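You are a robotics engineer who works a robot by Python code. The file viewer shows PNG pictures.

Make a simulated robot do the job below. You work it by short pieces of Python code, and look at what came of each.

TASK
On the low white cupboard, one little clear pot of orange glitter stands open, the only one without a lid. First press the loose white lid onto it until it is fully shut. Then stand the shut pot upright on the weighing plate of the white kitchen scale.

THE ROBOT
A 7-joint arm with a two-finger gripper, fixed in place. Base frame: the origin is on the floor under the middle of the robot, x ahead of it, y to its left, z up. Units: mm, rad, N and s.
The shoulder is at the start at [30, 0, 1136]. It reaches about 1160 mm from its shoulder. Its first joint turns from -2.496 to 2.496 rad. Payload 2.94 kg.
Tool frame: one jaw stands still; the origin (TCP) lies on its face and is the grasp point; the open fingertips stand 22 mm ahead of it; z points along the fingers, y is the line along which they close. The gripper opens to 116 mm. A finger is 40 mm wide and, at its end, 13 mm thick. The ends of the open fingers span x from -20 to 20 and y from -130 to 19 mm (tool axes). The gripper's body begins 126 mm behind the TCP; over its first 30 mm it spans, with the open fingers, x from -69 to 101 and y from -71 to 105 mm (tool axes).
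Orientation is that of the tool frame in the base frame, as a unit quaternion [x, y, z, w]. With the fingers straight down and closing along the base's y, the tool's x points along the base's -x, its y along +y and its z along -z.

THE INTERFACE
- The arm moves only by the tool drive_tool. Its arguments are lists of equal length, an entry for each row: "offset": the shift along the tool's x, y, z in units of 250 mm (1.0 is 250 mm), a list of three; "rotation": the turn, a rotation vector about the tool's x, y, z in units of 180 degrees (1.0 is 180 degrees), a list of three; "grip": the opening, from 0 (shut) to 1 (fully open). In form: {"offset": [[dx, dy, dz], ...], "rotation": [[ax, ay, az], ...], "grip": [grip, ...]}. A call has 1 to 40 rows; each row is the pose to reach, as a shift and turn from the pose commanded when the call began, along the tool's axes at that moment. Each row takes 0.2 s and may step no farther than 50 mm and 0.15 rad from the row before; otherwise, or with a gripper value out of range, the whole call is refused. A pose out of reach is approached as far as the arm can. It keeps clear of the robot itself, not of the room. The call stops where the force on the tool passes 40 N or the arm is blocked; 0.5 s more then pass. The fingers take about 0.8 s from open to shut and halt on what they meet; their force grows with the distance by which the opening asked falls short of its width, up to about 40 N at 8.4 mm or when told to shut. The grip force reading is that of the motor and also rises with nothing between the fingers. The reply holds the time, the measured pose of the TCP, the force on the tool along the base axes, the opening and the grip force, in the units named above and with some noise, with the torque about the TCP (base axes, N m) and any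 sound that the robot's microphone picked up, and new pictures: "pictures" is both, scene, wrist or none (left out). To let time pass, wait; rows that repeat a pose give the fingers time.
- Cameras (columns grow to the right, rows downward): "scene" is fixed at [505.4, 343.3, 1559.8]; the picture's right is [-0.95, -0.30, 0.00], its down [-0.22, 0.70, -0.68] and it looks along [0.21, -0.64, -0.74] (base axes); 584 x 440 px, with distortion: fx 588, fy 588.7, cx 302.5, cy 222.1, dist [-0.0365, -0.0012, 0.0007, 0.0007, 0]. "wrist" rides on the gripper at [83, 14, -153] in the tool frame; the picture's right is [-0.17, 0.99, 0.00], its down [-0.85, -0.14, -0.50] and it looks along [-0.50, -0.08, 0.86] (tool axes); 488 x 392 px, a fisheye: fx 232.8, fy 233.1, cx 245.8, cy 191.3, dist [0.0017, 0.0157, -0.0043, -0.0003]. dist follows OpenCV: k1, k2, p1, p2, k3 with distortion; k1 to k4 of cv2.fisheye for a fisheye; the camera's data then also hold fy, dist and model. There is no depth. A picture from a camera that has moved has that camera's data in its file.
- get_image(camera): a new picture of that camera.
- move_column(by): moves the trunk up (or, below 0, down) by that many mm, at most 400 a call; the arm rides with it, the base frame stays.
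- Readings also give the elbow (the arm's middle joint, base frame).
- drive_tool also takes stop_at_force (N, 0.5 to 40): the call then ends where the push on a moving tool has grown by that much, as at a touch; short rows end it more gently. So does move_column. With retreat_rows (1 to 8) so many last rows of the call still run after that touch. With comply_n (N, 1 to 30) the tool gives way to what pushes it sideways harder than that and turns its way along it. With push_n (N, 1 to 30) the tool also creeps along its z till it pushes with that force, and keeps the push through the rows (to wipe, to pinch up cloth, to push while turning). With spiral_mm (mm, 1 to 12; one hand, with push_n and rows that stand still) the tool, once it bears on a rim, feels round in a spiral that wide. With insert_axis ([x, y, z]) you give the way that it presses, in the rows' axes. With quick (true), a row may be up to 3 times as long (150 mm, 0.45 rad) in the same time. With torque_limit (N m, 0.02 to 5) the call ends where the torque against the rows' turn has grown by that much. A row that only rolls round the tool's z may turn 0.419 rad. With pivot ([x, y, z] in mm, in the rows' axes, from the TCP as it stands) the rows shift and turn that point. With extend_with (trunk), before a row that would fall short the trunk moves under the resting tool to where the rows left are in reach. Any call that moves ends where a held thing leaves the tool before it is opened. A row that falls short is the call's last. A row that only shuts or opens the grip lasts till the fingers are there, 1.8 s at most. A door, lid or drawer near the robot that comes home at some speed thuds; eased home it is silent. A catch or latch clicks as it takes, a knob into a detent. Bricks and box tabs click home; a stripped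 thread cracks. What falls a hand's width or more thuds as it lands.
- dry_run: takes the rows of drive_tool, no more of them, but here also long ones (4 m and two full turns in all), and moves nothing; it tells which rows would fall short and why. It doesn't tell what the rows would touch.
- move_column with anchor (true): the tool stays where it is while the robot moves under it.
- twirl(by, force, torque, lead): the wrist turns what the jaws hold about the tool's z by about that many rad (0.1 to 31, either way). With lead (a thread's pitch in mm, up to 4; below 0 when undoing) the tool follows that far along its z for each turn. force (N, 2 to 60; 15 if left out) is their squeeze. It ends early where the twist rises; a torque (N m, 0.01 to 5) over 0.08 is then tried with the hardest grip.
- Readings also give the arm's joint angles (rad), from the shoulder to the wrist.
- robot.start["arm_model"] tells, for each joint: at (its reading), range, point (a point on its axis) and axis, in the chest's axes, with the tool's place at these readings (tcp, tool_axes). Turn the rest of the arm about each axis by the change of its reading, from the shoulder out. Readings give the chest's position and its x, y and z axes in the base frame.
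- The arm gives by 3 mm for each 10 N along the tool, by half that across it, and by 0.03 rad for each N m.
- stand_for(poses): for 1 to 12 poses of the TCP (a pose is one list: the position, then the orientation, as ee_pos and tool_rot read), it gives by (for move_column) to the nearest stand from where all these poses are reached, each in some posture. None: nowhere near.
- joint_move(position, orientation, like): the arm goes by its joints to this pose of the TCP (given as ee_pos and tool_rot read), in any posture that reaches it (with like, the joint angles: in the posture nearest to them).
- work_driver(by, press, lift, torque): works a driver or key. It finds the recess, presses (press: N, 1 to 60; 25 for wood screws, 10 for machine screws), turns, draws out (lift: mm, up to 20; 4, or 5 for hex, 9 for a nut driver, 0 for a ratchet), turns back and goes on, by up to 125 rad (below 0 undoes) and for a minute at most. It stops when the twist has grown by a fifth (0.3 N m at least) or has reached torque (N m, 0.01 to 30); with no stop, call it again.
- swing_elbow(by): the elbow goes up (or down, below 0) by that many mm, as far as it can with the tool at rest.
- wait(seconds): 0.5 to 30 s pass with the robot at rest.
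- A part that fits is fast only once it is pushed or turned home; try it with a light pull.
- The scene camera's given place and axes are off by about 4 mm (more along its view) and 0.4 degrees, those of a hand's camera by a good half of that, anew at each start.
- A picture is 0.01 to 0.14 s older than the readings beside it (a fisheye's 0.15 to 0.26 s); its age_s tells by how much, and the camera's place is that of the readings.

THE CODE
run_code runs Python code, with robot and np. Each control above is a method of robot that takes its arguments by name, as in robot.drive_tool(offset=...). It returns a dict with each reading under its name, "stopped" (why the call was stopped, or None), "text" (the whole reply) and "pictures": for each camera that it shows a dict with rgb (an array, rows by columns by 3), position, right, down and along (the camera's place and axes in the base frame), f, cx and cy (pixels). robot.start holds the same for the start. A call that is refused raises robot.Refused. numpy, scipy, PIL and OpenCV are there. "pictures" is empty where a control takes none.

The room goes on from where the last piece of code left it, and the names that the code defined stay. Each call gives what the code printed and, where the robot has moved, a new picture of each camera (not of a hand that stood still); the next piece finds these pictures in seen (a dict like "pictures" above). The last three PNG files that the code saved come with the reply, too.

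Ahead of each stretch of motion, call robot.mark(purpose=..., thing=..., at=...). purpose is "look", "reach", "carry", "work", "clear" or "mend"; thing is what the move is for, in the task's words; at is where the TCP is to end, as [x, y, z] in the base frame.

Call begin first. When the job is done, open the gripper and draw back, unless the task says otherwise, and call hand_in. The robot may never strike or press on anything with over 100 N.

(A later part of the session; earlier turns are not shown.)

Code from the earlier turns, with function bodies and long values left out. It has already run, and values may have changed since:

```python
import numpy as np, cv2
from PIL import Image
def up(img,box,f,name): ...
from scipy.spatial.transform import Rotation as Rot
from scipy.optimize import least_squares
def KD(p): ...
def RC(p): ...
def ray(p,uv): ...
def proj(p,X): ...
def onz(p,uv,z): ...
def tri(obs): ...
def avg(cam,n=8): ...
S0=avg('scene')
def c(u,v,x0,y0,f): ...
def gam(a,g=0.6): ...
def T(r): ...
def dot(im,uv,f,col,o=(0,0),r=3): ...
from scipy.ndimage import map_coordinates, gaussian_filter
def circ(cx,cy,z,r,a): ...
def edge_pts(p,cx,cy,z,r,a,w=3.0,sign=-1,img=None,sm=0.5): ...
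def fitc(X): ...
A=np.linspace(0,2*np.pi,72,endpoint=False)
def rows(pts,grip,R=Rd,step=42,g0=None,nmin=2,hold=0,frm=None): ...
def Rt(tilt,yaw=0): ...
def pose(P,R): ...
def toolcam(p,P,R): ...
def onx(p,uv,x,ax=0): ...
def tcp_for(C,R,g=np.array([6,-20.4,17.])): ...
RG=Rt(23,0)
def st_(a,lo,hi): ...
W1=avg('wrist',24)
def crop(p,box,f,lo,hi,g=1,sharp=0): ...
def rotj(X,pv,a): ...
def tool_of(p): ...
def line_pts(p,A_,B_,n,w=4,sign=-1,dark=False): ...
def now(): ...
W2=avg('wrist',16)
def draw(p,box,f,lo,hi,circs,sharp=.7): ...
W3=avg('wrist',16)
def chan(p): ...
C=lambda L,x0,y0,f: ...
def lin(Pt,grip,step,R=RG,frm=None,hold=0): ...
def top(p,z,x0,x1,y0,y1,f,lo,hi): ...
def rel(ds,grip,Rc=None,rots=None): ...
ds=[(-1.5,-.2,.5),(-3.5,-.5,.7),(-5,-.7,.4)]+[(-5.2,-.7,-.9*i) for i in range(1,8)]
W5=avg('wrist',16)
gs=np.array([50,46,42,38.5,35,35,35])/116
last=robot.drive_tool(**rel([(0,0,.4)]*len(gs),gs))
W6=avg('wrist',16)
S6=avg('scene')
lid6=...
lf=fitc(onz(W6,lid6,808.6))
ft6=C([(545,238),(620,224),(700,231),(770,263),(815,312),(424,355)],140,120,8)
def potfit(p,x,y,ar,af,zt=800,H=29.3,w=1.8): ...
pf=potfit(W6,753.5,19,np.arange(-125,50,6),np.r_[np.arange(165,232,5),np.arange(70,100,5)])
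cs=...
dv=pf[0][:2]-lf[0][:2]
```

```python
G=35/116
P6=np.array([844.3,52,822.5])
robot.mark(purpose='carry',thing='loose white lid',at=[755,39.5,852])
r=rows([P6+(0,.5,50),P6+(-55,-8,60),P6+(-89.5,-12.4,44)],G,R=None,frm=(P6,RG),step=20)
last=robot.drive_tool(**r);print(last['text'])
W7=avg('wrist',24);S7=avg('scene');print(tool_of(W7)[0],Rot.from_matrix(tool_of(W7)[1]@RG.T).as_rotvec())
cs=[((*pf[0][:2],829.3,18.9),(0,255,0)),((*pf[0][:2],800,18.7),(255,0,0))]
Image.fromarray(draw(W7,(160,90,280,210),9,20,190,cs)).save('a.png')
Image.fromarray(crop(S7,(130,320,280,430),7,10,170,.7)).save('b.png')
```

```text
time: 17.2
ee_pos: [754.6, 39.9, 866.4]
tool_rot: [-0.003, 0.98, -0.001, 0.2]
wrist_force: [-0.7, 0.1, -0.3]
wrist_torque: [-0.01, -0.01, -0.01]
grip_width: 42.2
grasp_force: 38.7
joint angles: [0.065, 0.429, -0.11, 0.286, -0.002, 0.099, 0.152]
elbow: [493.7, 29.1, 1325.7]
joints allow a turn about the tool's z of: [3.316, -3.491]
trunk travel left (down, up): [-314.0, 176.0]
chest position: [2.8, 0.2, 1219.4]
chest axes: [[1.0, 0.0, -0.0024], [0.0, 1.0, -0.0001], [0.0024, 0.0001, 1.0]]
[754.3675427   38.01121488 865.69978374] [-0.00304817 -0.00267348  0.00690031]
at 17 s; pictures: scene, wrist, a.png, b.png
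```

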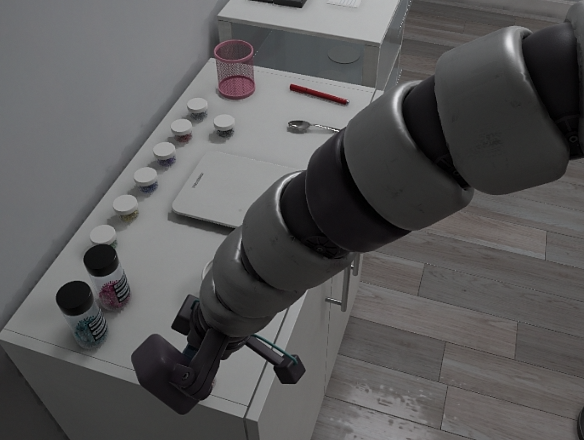

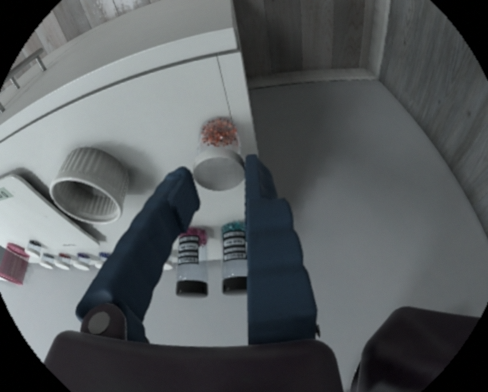

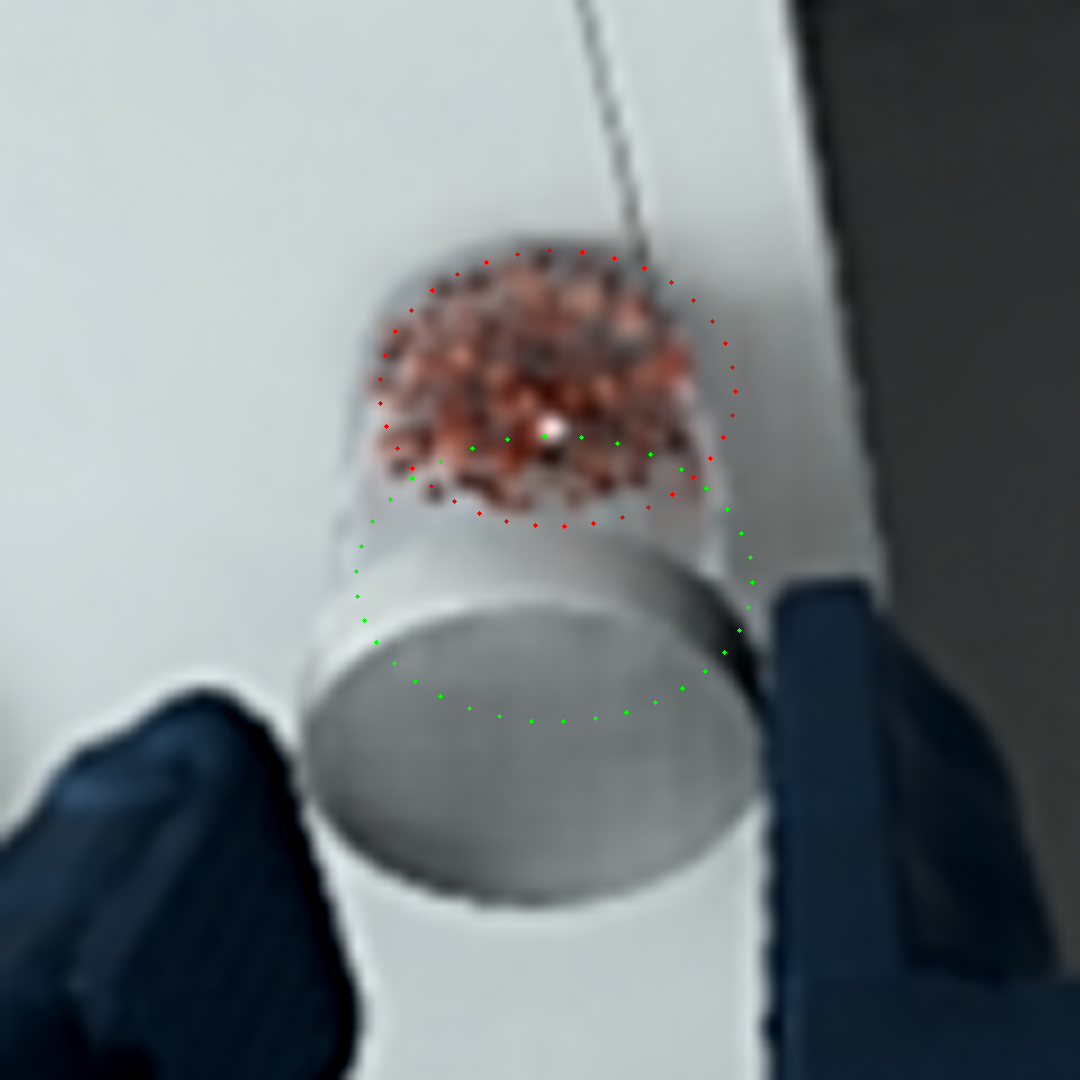

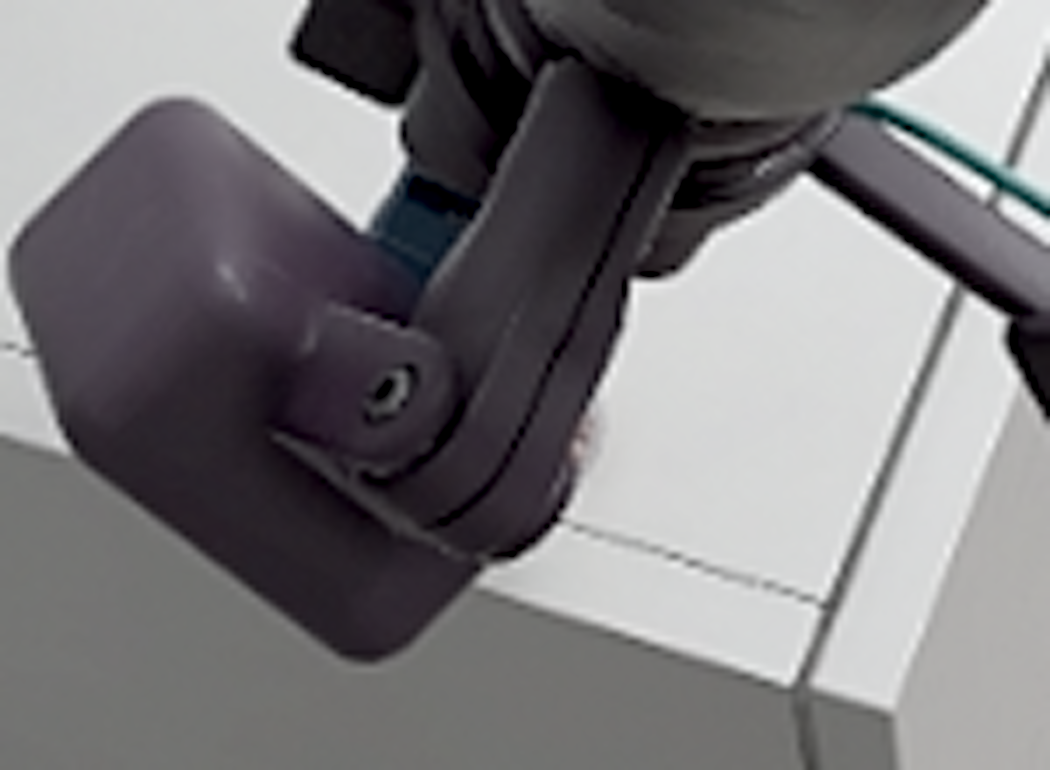

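```python
def sil_fit(p,pts_foot,pts_side,zt,r=None):
    Xf=onz(p,pts_foot,zt);d=ray(p,pts_side)[:,:2];d/=np.linalg.norm(d,axis=1)[:,None];o=p['position'][:2]
    def f(q):
        rr=q[2] if r is None else r
        return np.r_[np.hypot(Xf[:,0]-q[0],Xf[:,1]-q[1])-rr,abs(d[:,0]*(q[1]-o[1])-d[:,1]*(q[0]-o[0]))-rr]
    s_=least_squares(f,[752,17,18.7],loss='soft_l1',f_scale=.3);return s_.x.round(2),s_.fun.round(1)
uvl,st=edge_pts(W7,753.5,17,851.8,20.7,np.radians(np.r_[np.arange(-60,65,6),np.arange(175,250,6)]),w=2.5,sign=1);uvl=uvl[st>0]
uvf,st=edge_pts(W7,752,17,800,18.7,np.radians(np.arange(165,250,5)),w=2,sign=1);uvf=uvf[st>0]
print(W6['position'],W7['position'])
for dz in (0,3):
    zl=W7['position'][2]-(W6['position'][2]-808.6)+dz+0.75
    print(zl,fitc(onz(W7,uvl,zl)),fitc(onz(W7,uvf,zl-8.6-43.7)))
im=crop(W7,(185,108,255,178),15,90,185,1,1)
for uv in np.r_[uvl,uvf]: dot(im,uv,15,(255,0,0),(185,108),2)
Image.fromarray(im).save('a.png')
```

```text
[707.7  65.6 930.1] [617.8  51.4 973.7]
852.9500000000002 (array([752.08279232,  17.58432183,  19.95231126]), np.float64(0.23433131428178974)) (array([-58951.79905407, -18967.26957348,  62631.54607729]), np.float64(0.8092531009624905))
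855.9500000000002 (array([748.74617646,  18.42404147,  19.45695058]), np.float64(0.2284417632055671)) (array([-86204.66588581, -27633.62577593,  91227.44957835]), np.float64(0.7952049360402652))
at 17 s; pictures: a.png
```

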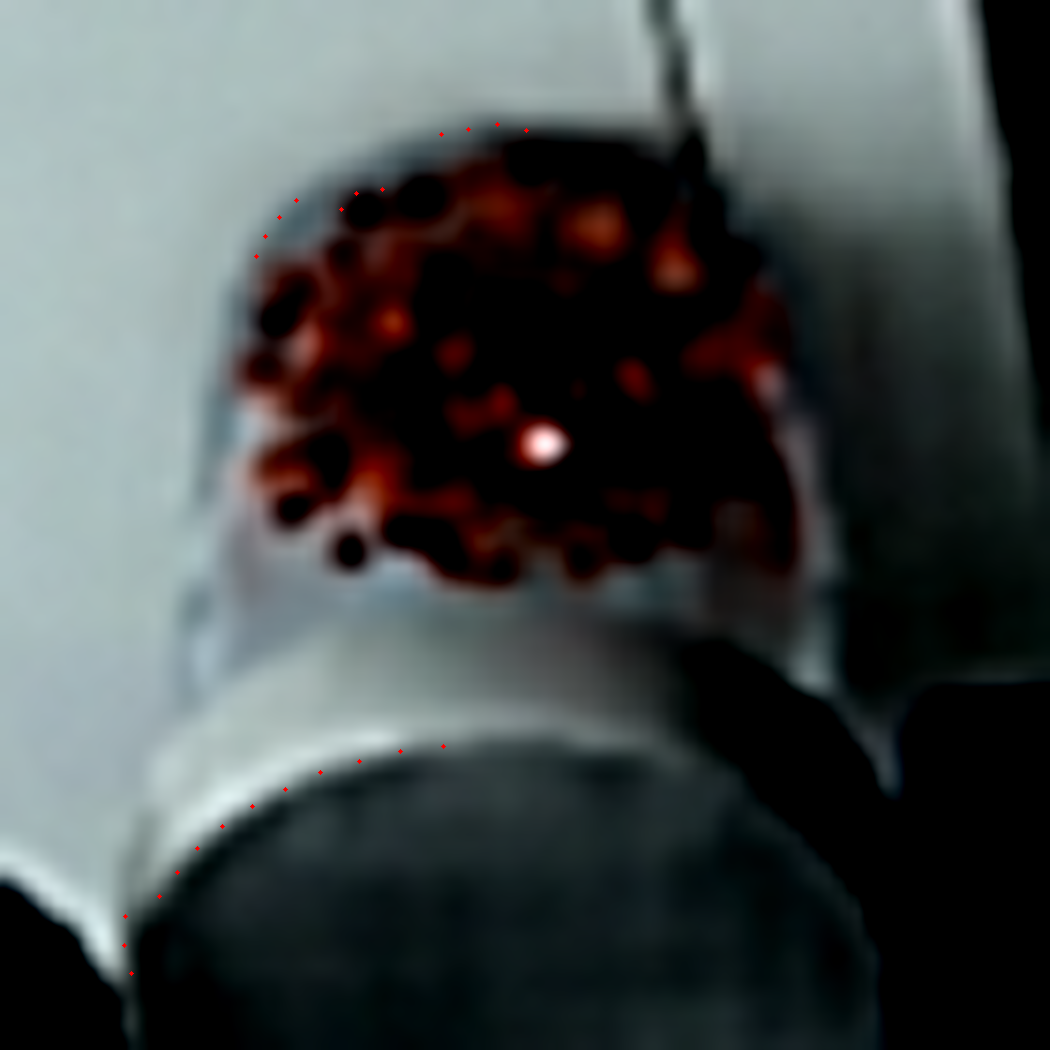

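```python
f7=C([(257,256),(280,216),(330,177),(390,150),(450,130),(520,122),(600,124),(660,140),(750,205),(800,280)],185,108,15)
s7=C([(222,340),(200,440),(187,530),(174,640),(822,370),(836,480),(848,600)],185,108,15)
print('pot',sil_fit(W7,f7,s7,800))
print('lid (W6 pixels)',fitc(onz(W7,lid6,808.6+43.6)),fitc(onz(W7,ft6,800+43.6)))
lid7=C([(303,745),(325,820),(380,870),(460,900),(535,908),(620,896),(700,860),(750,810),(752,715),(700,655),(620,612),(530,598),(440,610),(350,660)],160,90,9)
print('lid now',fitc(onz(W7,lid7,808.6+43.6)))
def seam(p,axis,v0,ts,z=800,w=4):
    g=gaussian_filter(p['f32'].mean(2),.5);vs=np.linspace(v0-w,v0+w,81);o=[]
    for t in ts:
        X=np.c_[vs,np.full(81,t),np.full(81,z)] if axis==0 else np.c_[np.full(81,t),vs,np.full(81,z)]
        uv=proj(p,X);o.append(vs[np.argmin(map_coordinates(g,[uv[:,1],uv[:,0]],order=3))])
    return np.round(o,1)
print('W1 front',seam(W1,0,677,np.arange(-60,25,10),w=6),'W7',seam(W7,0,677,np.arange(-60,25,10),w=6),'S0',seam(S0,0,685,np.arange(-60,25,10),w=6))
for n,p,v in (('1',W1,34),('3',W3,33),('6',W6,33),('7',W7,32),('s',S0,25)): print(n,seam(p,1,v,[700,715,730,735,790,800]))
```

```text
pot (array([751.54,  17.61,  19.19]), array([-0.5, -0.1, -0.1, -0.3, -0.1,  0.1,  0.5,  0.6, -0. , -0.4, -0.3,
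        0.2,  0.3,  0.3, -0.3,  0. ,  0.2]))
lid (W6 pixels) (array([752.43251706,  17.779094  ,  20.5965105 ]), np.float64(0.24259419524363465)) (array([752.13293879,  17.22953968,  20.82113873]), np.float64(0.18907278066133018))
lid now (array([752.55669695,  17.6620589 ,  20.35312214]), np.float64(0.1854059995293888))
W1 front [678.5 678.5 678.5 678.5 678.5 678.5 678.5 671.  671. ] W7 [675.6 675.6 675.5 675.5 675.6 675.5 675.5 675.5 675.4] S0 [684.8 684.8 684.8 684.8 684.8 684.8 684.8 684.7 684.8]
1 [34.8 34.7 34.5 34.8 34.6 34.8]
3 [29.  29.  32.7 32.6 32.7 32.5]
6 [29.  34.8 33.3 33.2 33.  33.1]
7 [31.4 31.6 31.7 28.  30.9 32.3]
s [25.3 25.6 25.5 25.7 25.3 25.1]
at 17 s; pictures: none, as the robot has not moved
```

```python
def ridge(p,cx,cy,z,r,a,w=4):
    g=gaussian_filter(p['f32'].mean(2),.6)-gaussian_filter(p['f32'].mean(2),2.);rs=np.linspace(r-w,r+w,81);o=[]
    for t in a:
        uv=proj(p,np.c_[cx+rs*np.cos(t),cy+rs*np.sin(t),np.full(81,z)])
        if uv[:,0].min()<4: continue
        v=map_coordinates(g,[uv[:,1],uv[:,0]],order=3);i=np.argmax(v)
        if 0<i<80:o.append(uv[i])
    return np.array(o)
for n,p,sy,px in (('s',S0,25.4,759.7),('1',W1,34.7,753.4),('2',W2,34.2,753.3),('3',W3,32.6,753.2),('6',W6,33.1,753.3),('7',W7,31.6,750.7)):
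    for z in (843,846):
        q=[px+19,sy-170,42]
        for w in (9,5,3):
            uv=ridge(p,q[0],q[1],z,q[2],A,w);q,sd=fitc(onz(p,uv,z))
        print(n,z,round(q[0]-px,2),round(q[1]-sy,2),q[2].round(2),round(sd,2),len(uv))
```

```text
s 843 19.58 -176.02 43.03 0.58 72
s 846 18.42 -173.95 42.86 0.57 72
1 843 19.72 -176.82 43.25 0.46 72
1 846 17.77 -173.13 42.47 0.46 72
2 843 19.42 -179.32 43.96 0.31 44
2 846 17.7 -173.7 42.79 0.29 44
3 843 19.63 -183.39 45.61 0.33 31
3 846 17.61 -176.0 44.02 0.32 31
6 843 20.11 -184.01 45.75 0.48 33
6 846 17.8 -176.58 44.22 0.46 33
7 843 21.5 -177.23 43.25 0.36 72
7 846 17.96 -172.71 42.26 0.35 72
at 17 s; pictures: none, as the robot has not moved
```

```python
P7=P6+(-89.5,-12.4,44)
P8=P7+(-.8,-.2,-12)
last=robot.drive_tool(**rows([P8],G,R=None,frm=(P7,RG),step=4.5));print(last['text'])
W8=avg('wrist',24);print(tool_of(W8)[0],Rot.from_matrix(tool_of(W8)[1]@RG.T).as_rotvec(),W8['position'])
def survey(p,fx=676,sy=32):
    fx=np.median(seam(p,0,fx,np.arange(-60,25,10),w=6));sy=np.median(seam(p,1,sy,[685,692,700,707,715,722]))
    o=[]
    for z in (843,846):
        q=[fx+94,sy-174,42.7]
        for w in (7,4,3):
            uv=ridge(p,q[0],q[1],z,q[2],A,w);q,sd=fitc(onz(p,uv,z))
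        o.append(q)
    t=(sy-174-o[0][1])/(o[1][1]-o[0][1]);print('front',fx,'side',sy,'ramekin z',round(843+3*t,2),(o[0]+t*(o[1]-o[0])).round(2))
    return fx,sy,843+3*t
survey(W7);fx,sy,zr=survey(W8)
Lc=(np.array([751.9,17.75,852.7])-W7['position'])@RC(W7)   # lid top centre, camera frame
def lid_in(p): return p['position']+RC(p)@Lc
print('lid',lid_in(W8),'pot by seams',fx+75.3,sy-14)
l=lid_in(W8)
cs=[((l[0],l[1],829,19),(0,255,0)),((l[0],l[1],799.5,19),(255,0,0)),((*l,20.6),(0,0,255))]
Image.fromarray(draw(W8,(183,112,258,195),13,70,190,cs,1)).save('a.png')
```

```text
time: 18.4
ee_pos: [753.4, 37.8, 854.7]
tool_rot: [-0.003, 0.98, 0.0, 0.201]
wrist_force: [0.1, 0.2, 0.0]
wrist_torque: [0.02, -0.04, -0.01]
grip_width: 42.2
grasp_force: 38.6
joint angles: [0.068, 0.438, -0.11, 0.286, -0.012, 0.093, 0.162]
elbow: [496.8, 26.0, 1315.7]
joints allow a turn about the tool's z of: [3.316, -3.491]
trunk travel left (down, up): [-314.0, 176.0]
chest position: [2.8, 0.1, 1219.4]
chest axes: [[1.0, 0.0, -0.0024], [0.0, 1.0, -0.0001], [0.0024, 0.0001, 1.0]]
[754.02669827  38.68089811 855.01612   ] [-0.00242841 -0.00358506  0.00398459] [617.4  52.4 962.9]
front 675.6 side 31.5 ramekin z 845.08 [ 769.74 -142.5    42.56]
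front 677.4 side 32.2 ramekin z 845.12 [ 770.95 -141.8    42.58]
lid [751.51203395  18.43509409 842.0013647 ] pot by seams 752.6999999999999 18.200000000000003
at 18 s; pictures: scene, wrist, a.png
```

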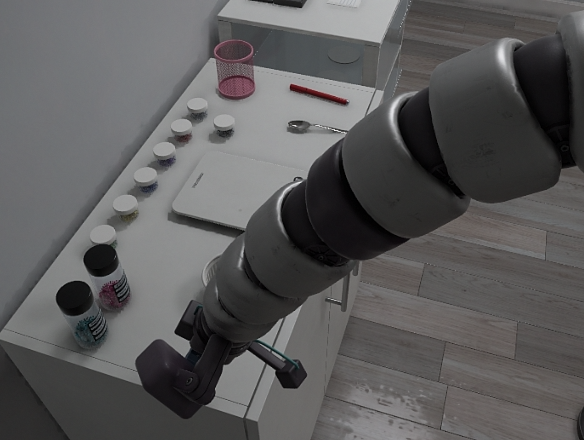

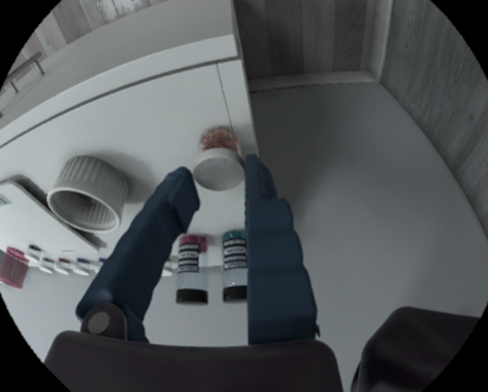

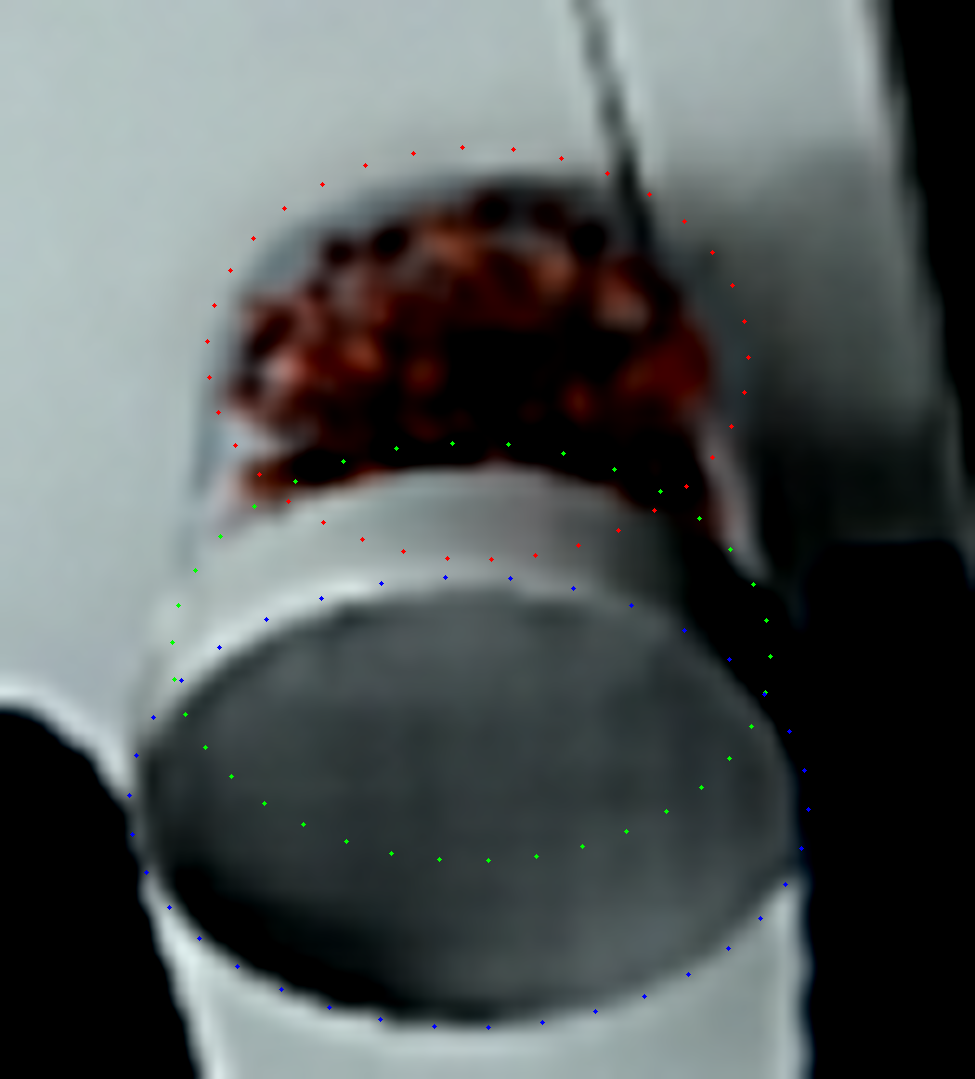

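```python
robot.mark(purpose='work',thing='loose white lid onto the pot of orange glitter',at=[755,39,843])
ds=[(.5,-.1,-.5),(1.,-.2,-1.3)]+[(1.0,-.2,-1.3-.9*i) for i in range(1,14)]
last=robot.drive_tool(**rel(ds,G),stop_at_force=6);print(last['text'])
def look(name='a.png'):
    p=avg('wrist',24);print(tool_of(p)[0].round(1),Rot.from_matrix(tool_of(p)[1]@RG.T).as_rotvec().round(4))
    fx,sy,zr=survey(p);l=lid_in(p);print('lid',l.round(2),'pot by seams',fx+75.3,sy-14)
    cs=[((l[0],l[1],l[2]-8.6,20.7),(0,255,0)),((fx+75.3,sy-14,799.5,18.8),(255,0,0)),((*l,20.6),(0,0,255))]
    Image.fromarray(draw(p,(183,112,258,195),13,50,190,cs,1)).save(name);return p
W9=look()
```

```text
time: 20.5
ee_pos: [753.6, 40.0, 852.4]
tool_rot: [-0.003, 0.98, 0.0, 0.2]
wrist_force: [0.3, -0.1, 0.1]
wrist_torque: [-0.02, -0.02, 0.02]
grip_width: 42.2
grasp_force: 38.4
joint angles: [0.068, 0.44, -0.112, 0.283, -0.019, 0.094, 0.169]
elbow: [496.1, 29.0, 1312.7]
joints allow a turn about the tool's z of: [3.316, -3.491]
trunk travel left (down, up): [-314.0, 176.0]
chest position: [2.7, 0.2, 1219.4]
chest axes: [[1.0, 0.0, -0.0024], [0.0, 1.0, -0.0001], [0.0024, 0.0001, 1.0]]
stopped in row 8: the force on the tool changed by as much as was asked; the commanded pose now lies on the row's line, as far along as the tool got
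[755.1  39.4 852.1] [-0.0018 -0.003   0.0058]
front 678.2 side 33.3 ramekin z 845.95 [ 772.08 -140.7    42.68]
lid [752.6   19.15 839.1 ] pot by seams 753.5 19.299999999999997
at 20 s; pictures: scene, wrist, a.png
```

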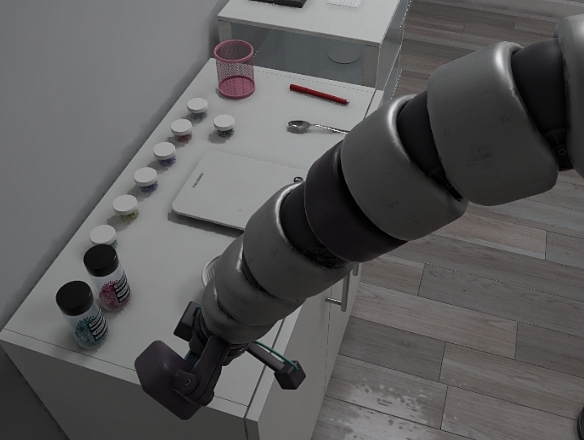

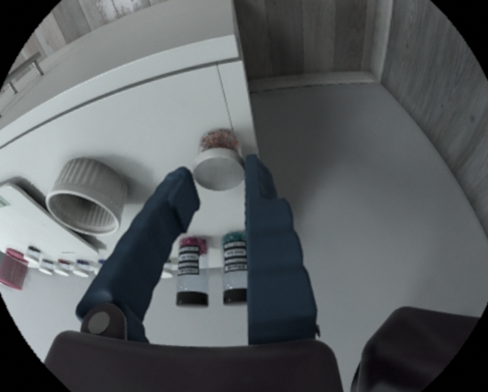

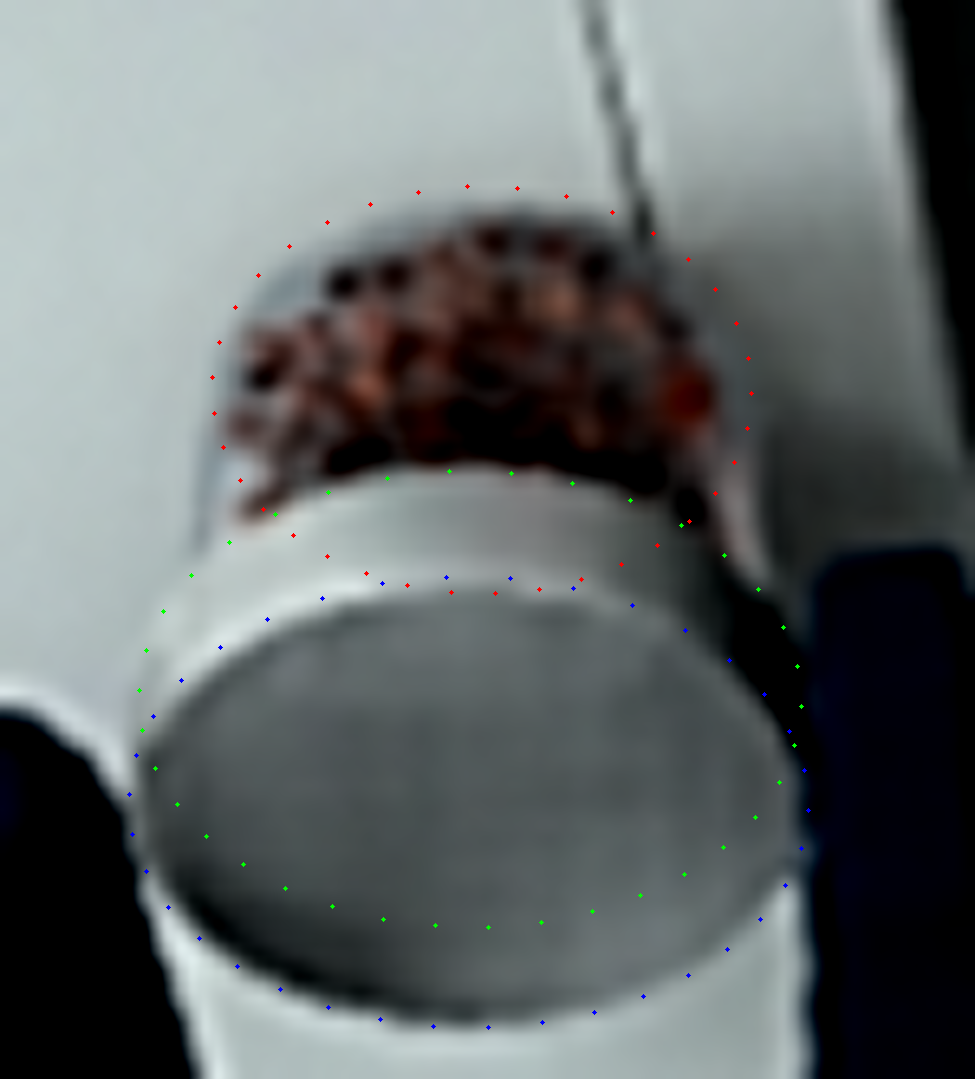

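```python
ds=[(.5,.1,.2),(.9,.2,0)]+[(.9,.2,-.8*i) for i in range(1,18)]
last=robot.drive_tool(**rel(ds,G),stop_at_force=18);print(last['text'])
W10=look()
```

```text
time: 23.6
ee_pos: [754.9, 39.5, 851.6]
tool_rot: [-0.004, 0.98, -0.001, 0.201]
wrist_force: [0.0, 0.7, 3.5]
wrist_torque: [-0.05, 0.0, 0.01]
grip_width: 42.2
grasp_force: 39.0
joint angles: [0.072, 0.442, -0.113, 0.279, -0.023, 0.096, 0.173]
elbow: [497.7, 29.8, 1313.9]
joints allow a turn about the tool's z of: [3.316, -3.491]
trunk travel left (down, up): [-314.0, 176.0]
chest position: [2.5, 0.1, 1219.3]
chest axes: [[1.0, 0.0, -0.0021], [0.0, 1.0, -0.0001], [0.0021, 0.0001, 1.0]]
stopped in row 13: the force on the tool changed by as much as was asked; the commanded pose now lies on the row's line, as far along as the tool got
[755.4  39.9 851.4] [-0.0016 -0.0041  0.0067]
front 676.9 side 34.2 ramekin z 845.08 [ 770.73 -139.8    42.57]
lid [752.96  19.7  838.34] pot by seams 752.1999999999999 20.200000000000003
at 24 s; pictures: scene, wrist, a.png
```

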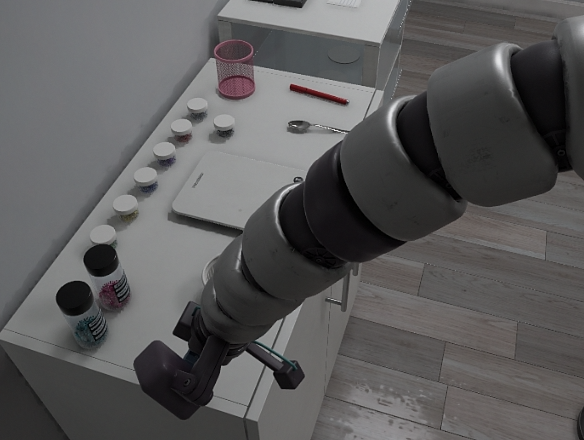

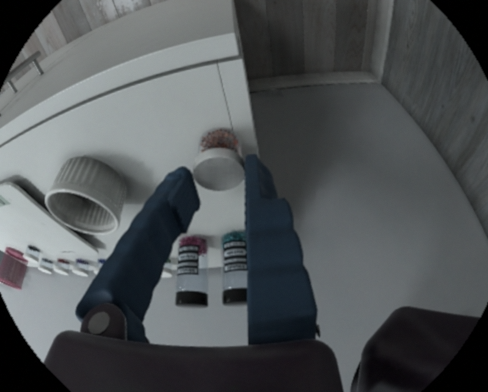

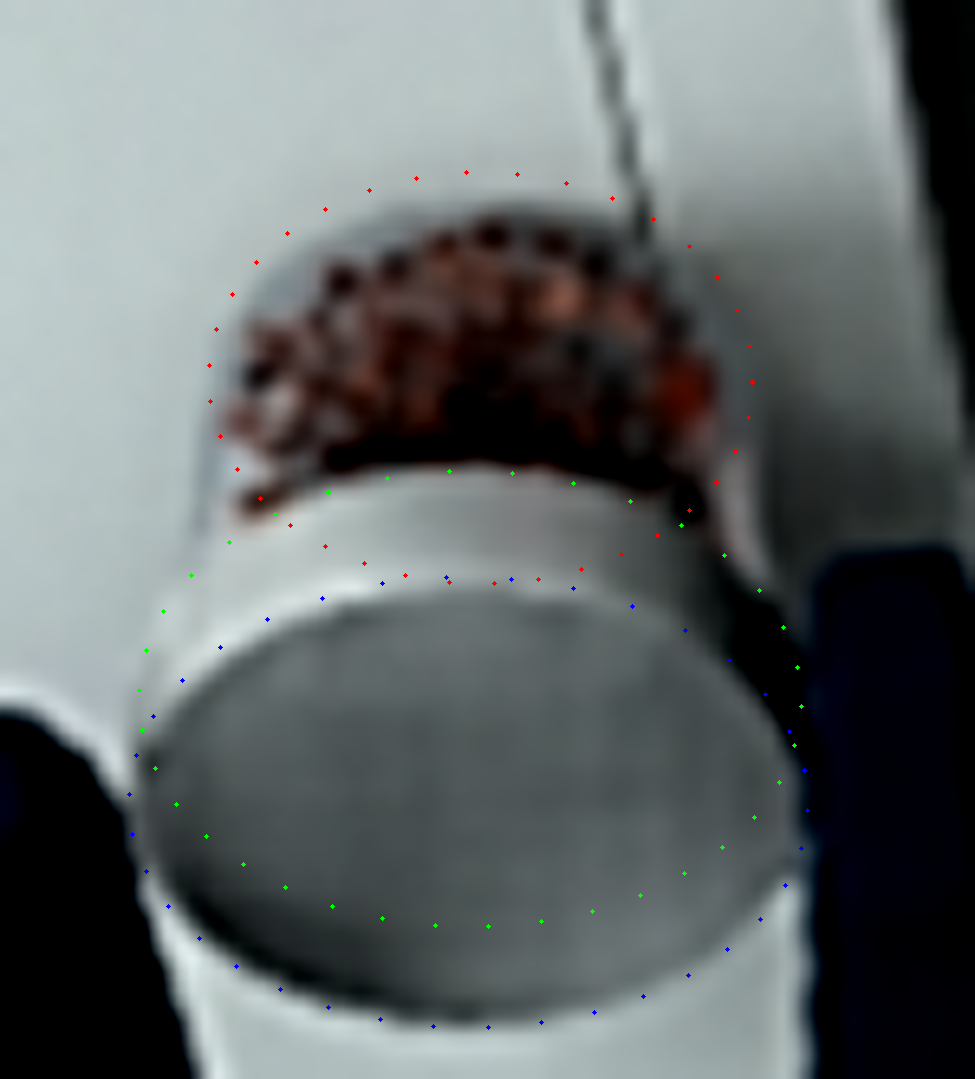

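```python
Image.fromarray(crop(S0,(80,90,250,260),7,50,170,1,.5)).save('a.png')
Image.fromarray(np.vstack([crop(W3,(0,235,130,290),9,30,190,1,.7),crop(W10,(20,230,150,285),9,30,190,1,.7),crop(W1,(10,210,140,265),9,30,190,1,.7)])).save('b.png')
Image.fromarray(top(S0,800,940,1080,-560,-140,3.5,60,165)).save('c.png')
```

```text
at 24 s; pictures: a.png, b.png, c.png
```

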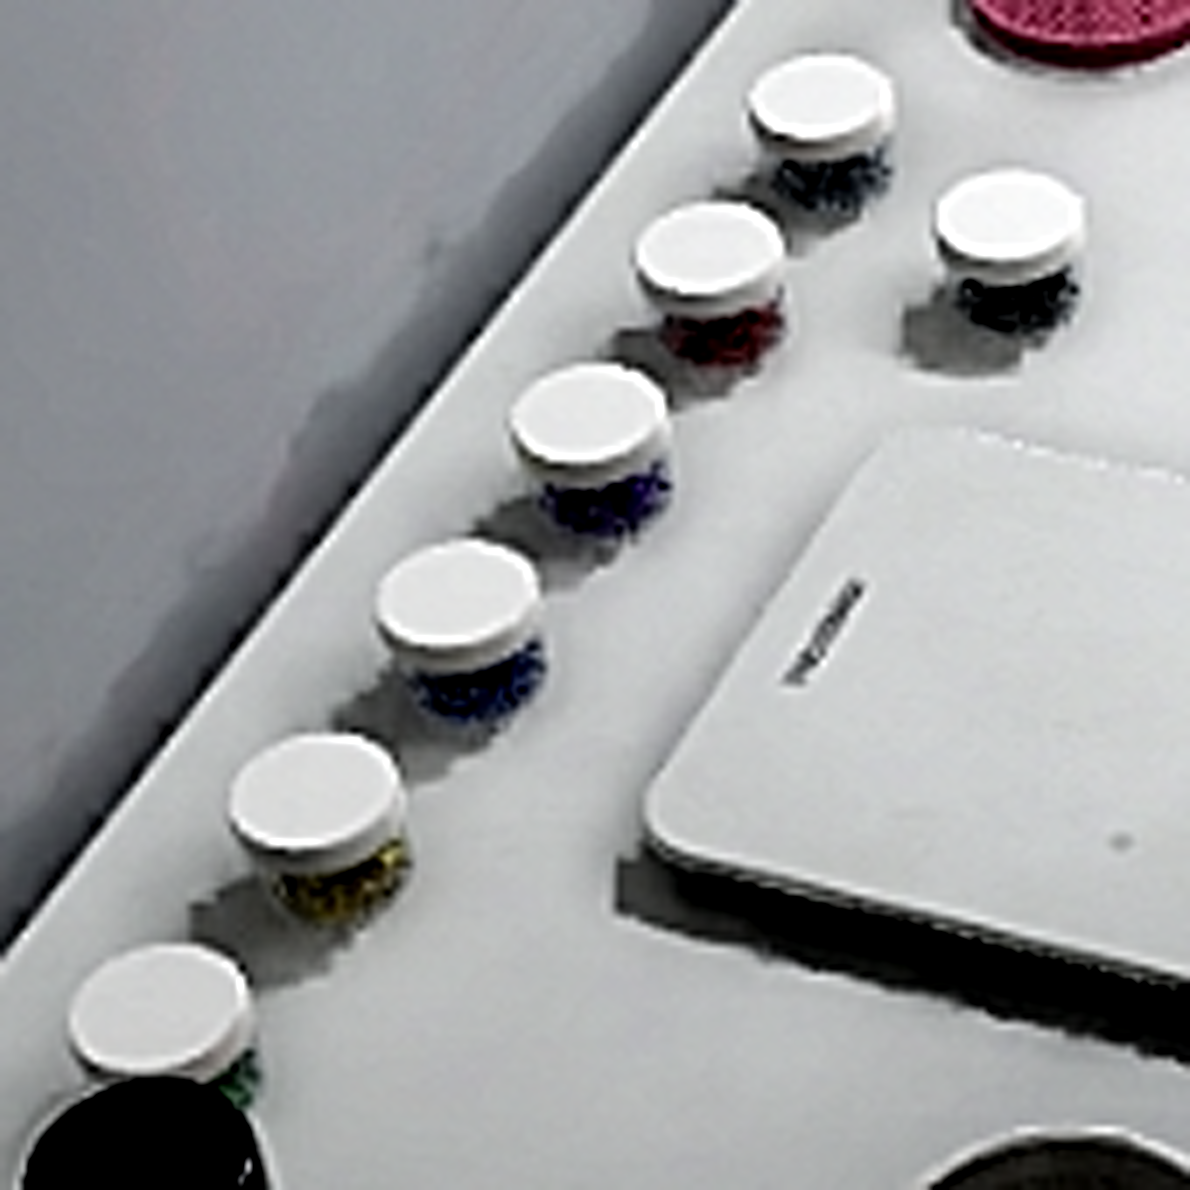

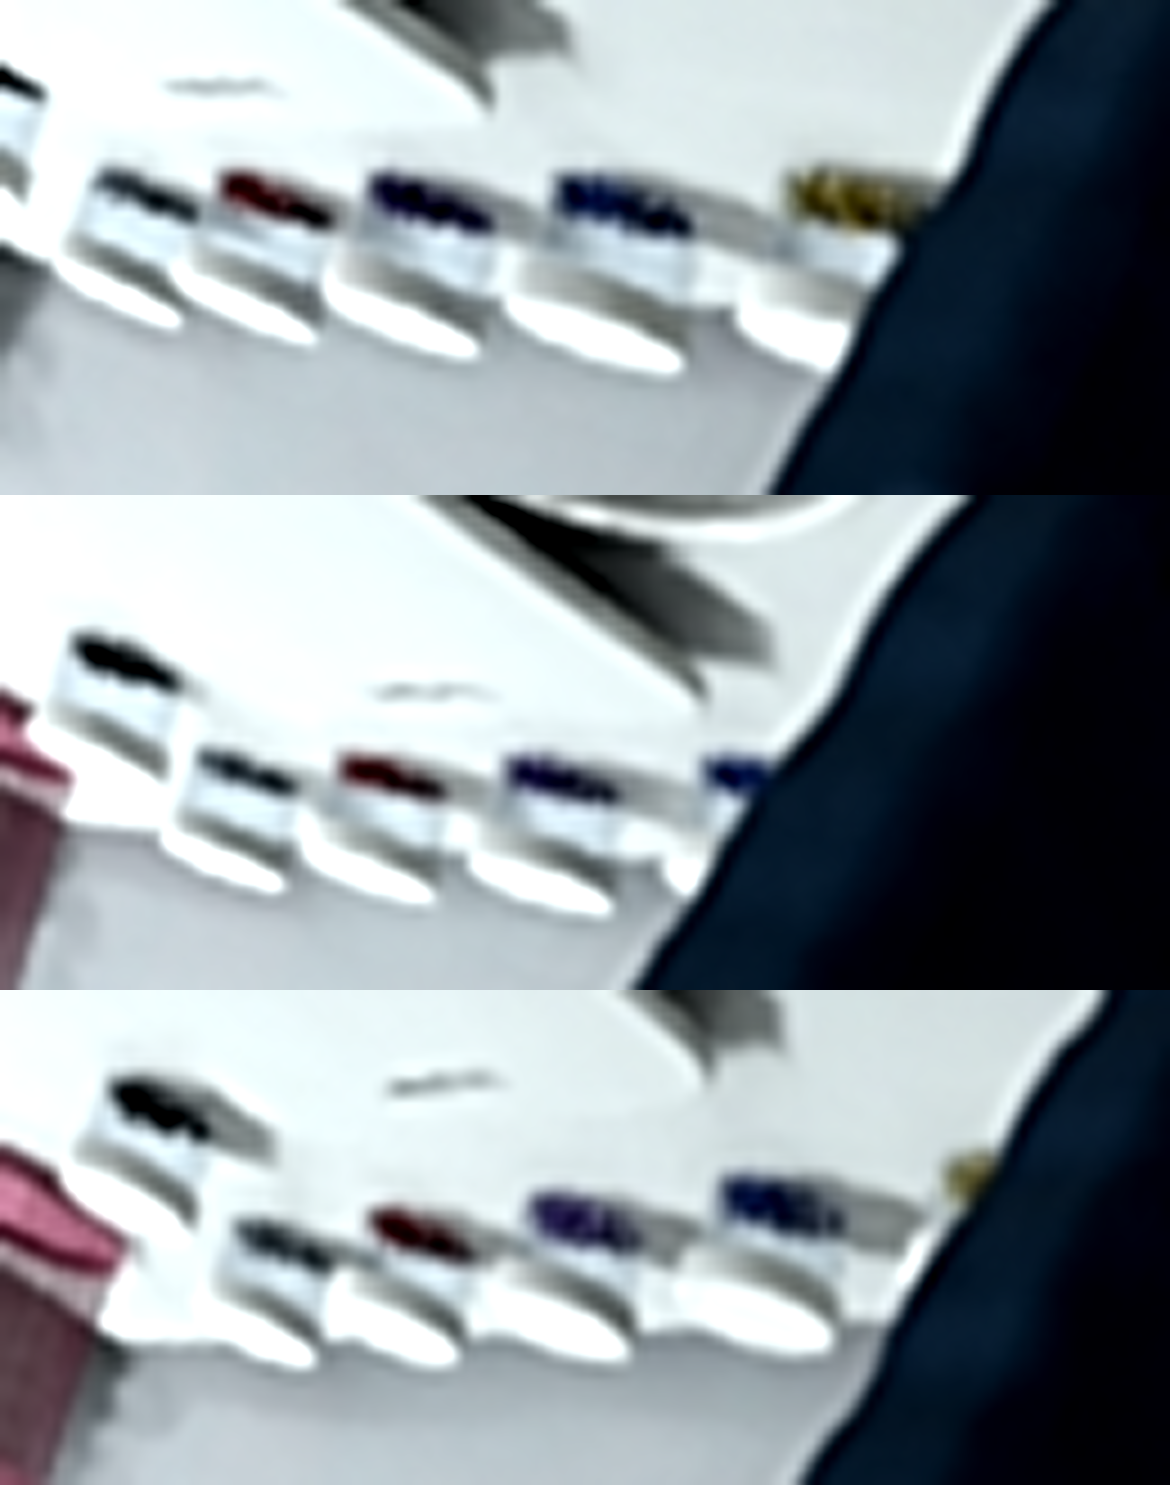

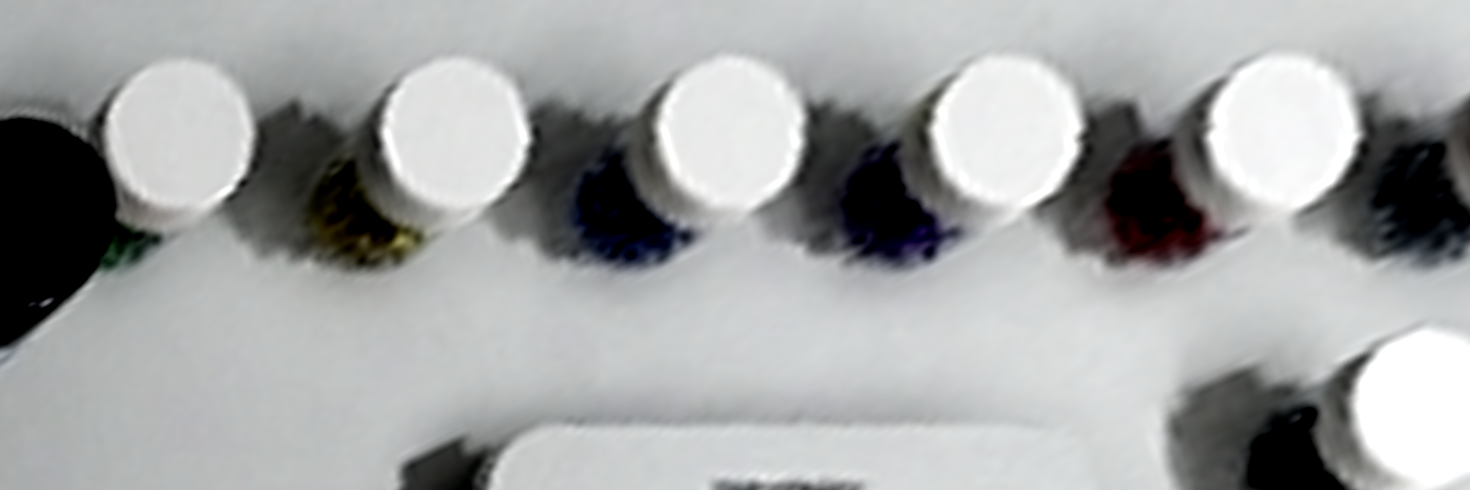

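```python
def ct(u,v): return proj(S0,(1080-u/3.5,-140-v/3.5,800))
for n,a,b,b1,ag,bg in (('blue',(458,594),(596,333),(755,1310-990),(205,632),(625,207)),('purple',(589,414),(402,318),(562,1322-990),(205,900),(432,204)),('red',(709,250),(250,307),(392,1326-990),(205,1163),(278,202))):
    t=tri([(S0,c(*a,80,90,7)),(W3,c(*b,0,235,9))])[0];g=tri([(S0,ct(*ag)),(W3,c(*bg,0,235,9))])[0]
    # heights from W3 alone at the known distance
    D=np.linalg.norm(t[:2]-W3['position'][:2]);hz=[]
    for q in (b,bg):
        d=ray(W3,c(*q,0,235,9));hz.append(W3['position'][2]+d[2]*D/np.hypot(d[0],d[1]))
    print(n,t.round(1),g.round(1),np.round(hz,1),tri([(W1,c(*b1,10,210,9)),(W3,c(*b,0,235,9))])[0].round(1))
```

```text
blue [1020.8 -321.8  829.2] [1021.  -321.3  799.8] [829.2 799.7] [ 999.5 -295.8  835.9]
purple [1020.5 -397.6  829.3] [1020.5 -397.5  800.1] [829.3 800.1] [ 999.7 -367.4  836.1]
red [1020.1 -471.6  830.3] [1019.7 -471.2  801.3] [830.2 801.1] [1004.3 -447.3  834.4]
at 24 s; pictures: none, as the robot has not moved
```

```python
dots={'7':(W7,C([(363,208),(422,197),(530,160)],185,108,15)),'8':(W8,C([(340,252),(390,242),(490,208)],183,112,13)),'9':(W9,C([(345,285),(394,274),(493,241)],183,112,13)),'10':(W10,C([(342,280),(396,268),(491,235)],183,112,13))}
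d3=C([(408,223),(472,192),(597,145)],105,25,11)
for z in (802,804,806): print('W3 dots rel pot',z,(onz(W3,d3,z).mean(0)[:2]-(753.2,18.4)).round(2),np.linalg.norm(onz(W3,d3,z)[:,:2]-(753.2,18.4),axis=1).round(1))
for k,(p,uv) in dots.items():
    fx,sy,zr=survey(p);dz=zr-845.6;X=onz(p,uv,803+dz).mean(0);l=lid_in(p)
    print(k,'dots-seams',round(X[0]-(fx-.37*dz),2),round(X[1]-sy,2),'dots-lid',(X-l).round(2))
print(robot.wait(seconds=0.5)['text'])
```

```text
W3 dots rel pot 802 [-15.63  -1.42] [16.5 15.9 16.6]
W3 dots rel pot 804 [-16.03  -0.67] [16.6 16.2 17.2]
W3 dots rel pot 806 [-16.43   0.08] [16.7 16.5 17.8]
front 675.6 side 31.5 ramekin z 845.08 [ 769.74 -142.5    42.56]
7 dots-seams 58.94 -15.08 dots-lid [-17.17  -1.33 -50.22]
front 677.4 side 32.2 ramekin z 845.12 [ 770.95 -141.8    42.58]
8 dots-seams 59.24 -15.14 dots-lid [-14.7   -1.38 -39.48]
front 678.2 side 33.3 ramekin z 845.95 [ 772.08 -140.7    42.68]
9 dots-seams 59.74 -15.11 dots-lid [-14.79  -0.96 -35.75]
front 676.9 side 34.2 ramekin z 845.08 [ 770.73 -139.8    42.57]
10 dots-seams 60.71 -15.43 dots-lid [-15.16  -0.93 -35.85]
time: 24.1
ee_pos: [754.8, 39.5, 851.6]
tool_rot: [-0.004, 0.98, -0.001, 0.201]
wrist_force: [0.6, 0.6, 3.4]
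mean force: [0.1, 0.2, 3.28]
wrist_torque: [0.0, -0.01, 0.03]
grip_width: 42.2
grasp_force: 39.2
joint angles: [0.072, 0.442, -0.113, 0.279, -0.023, 0.096, 0.173]
elbow: [497.7, 29.8, 1313.9]
trunk travel left (down, up): [-314.0, 176.0]
chest position: [2.5, 0.1, 1219.4]
chest axes: [[1.0, 0.0, -0.0022], [0.0, 1.0, -0.0001], [0.0022, 0.0001, 1.0]]
at 24 s; pictures: scene, wrist
```

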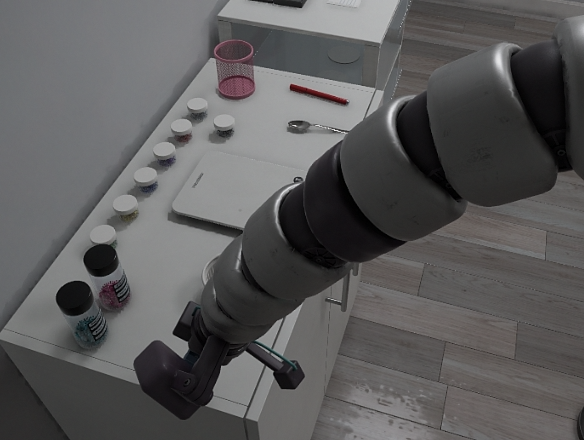

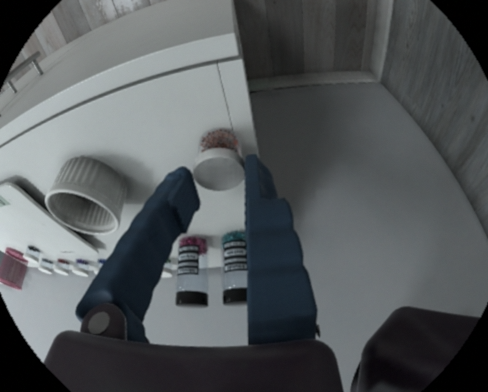

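```python
ds=[(.05*i,0,-.9*i) for i in range(1,25)]
last=robot.drive_tool(**rel(ds,G),stop_at_force=31);print(last['text'])
W11=look()
```

```text
time: 28.8
ee_pos: [758.0, 38.9, 850.9]
tool_rot: [-0.005, 0.979, -0.009, 0.202]
wrist_force: [0.7, 0.2, 4.8]
wrist_torque: [-0.08, 0.02, 0.03]
grip_width: 42.7
grasp_force: 38.8
joint angles: [0.061, 0.445, -0.112, 0.276, -0.103, 0.098, 0.248]
elbow: [493.0, 32.4, 1309.6]
joints allow a turn about the tool's z of: [3.316, -3.491]
trunk travel left (down, up): [-314.0, 176.0]
chest position: [2.5, 0.2, 1219.3]
chest axes: [[1.0, -0.0001, -0.0021], [0.0001, 1.0, -0.0002], [0.0021, 0.0002, 1.0]]
stopped in row 21: the force on the tool changed by as much as was asked; the commanded pose now lies on the row's line, as far along as the tool got
[760.1  39.5 850.5] [-0.0199 -0.0098  0.0054]
front 679.0 side 33.55 ramekin z 845.78 [ 772.7  -140.45   42.7 ]
lid [757.72  19.02 837.86] pot by seams 754.3 19.549999999999997
at 29 s; pictures: scene, wrist, a.png
```

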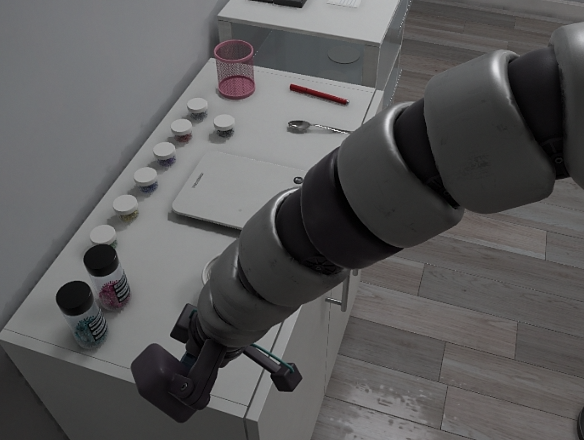

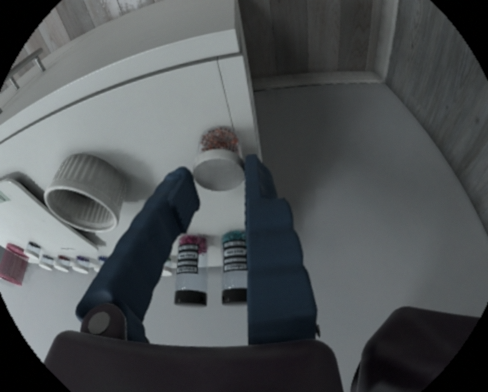

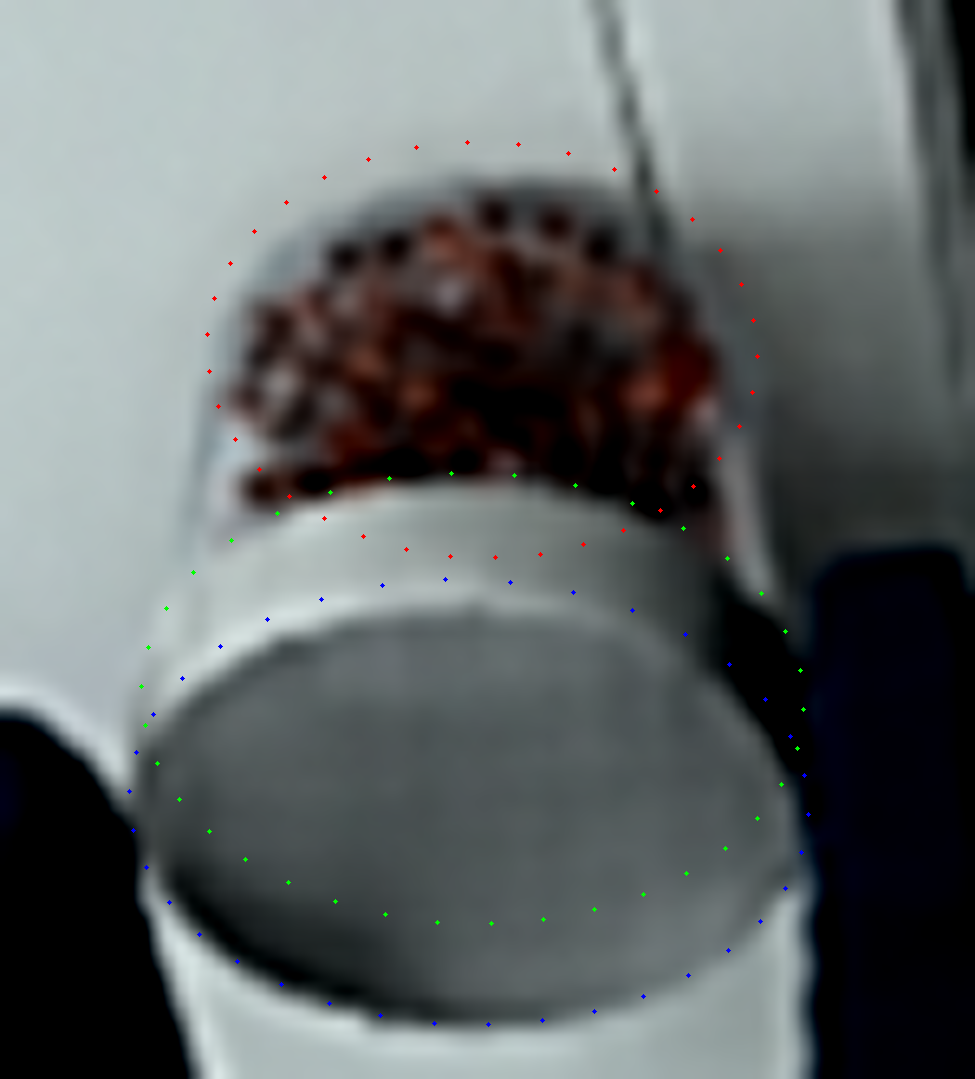

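```python
dots['11']=(W11,C([(345,257),(395,247),(493,214)],183,112,13))
import matplotlib; matplotlib.use('Agg')
```

```text
Traceback (most recent call last):
  File "code34", line 3, in <module>
    import matplotlib; matplotlib.use('Agg')
    ^^^^^^^^^^^^^^^^^
ModuleNotFoundError: No module named 'matplotlib'
at 29 s; pictures: none, as the robot has not moved
```

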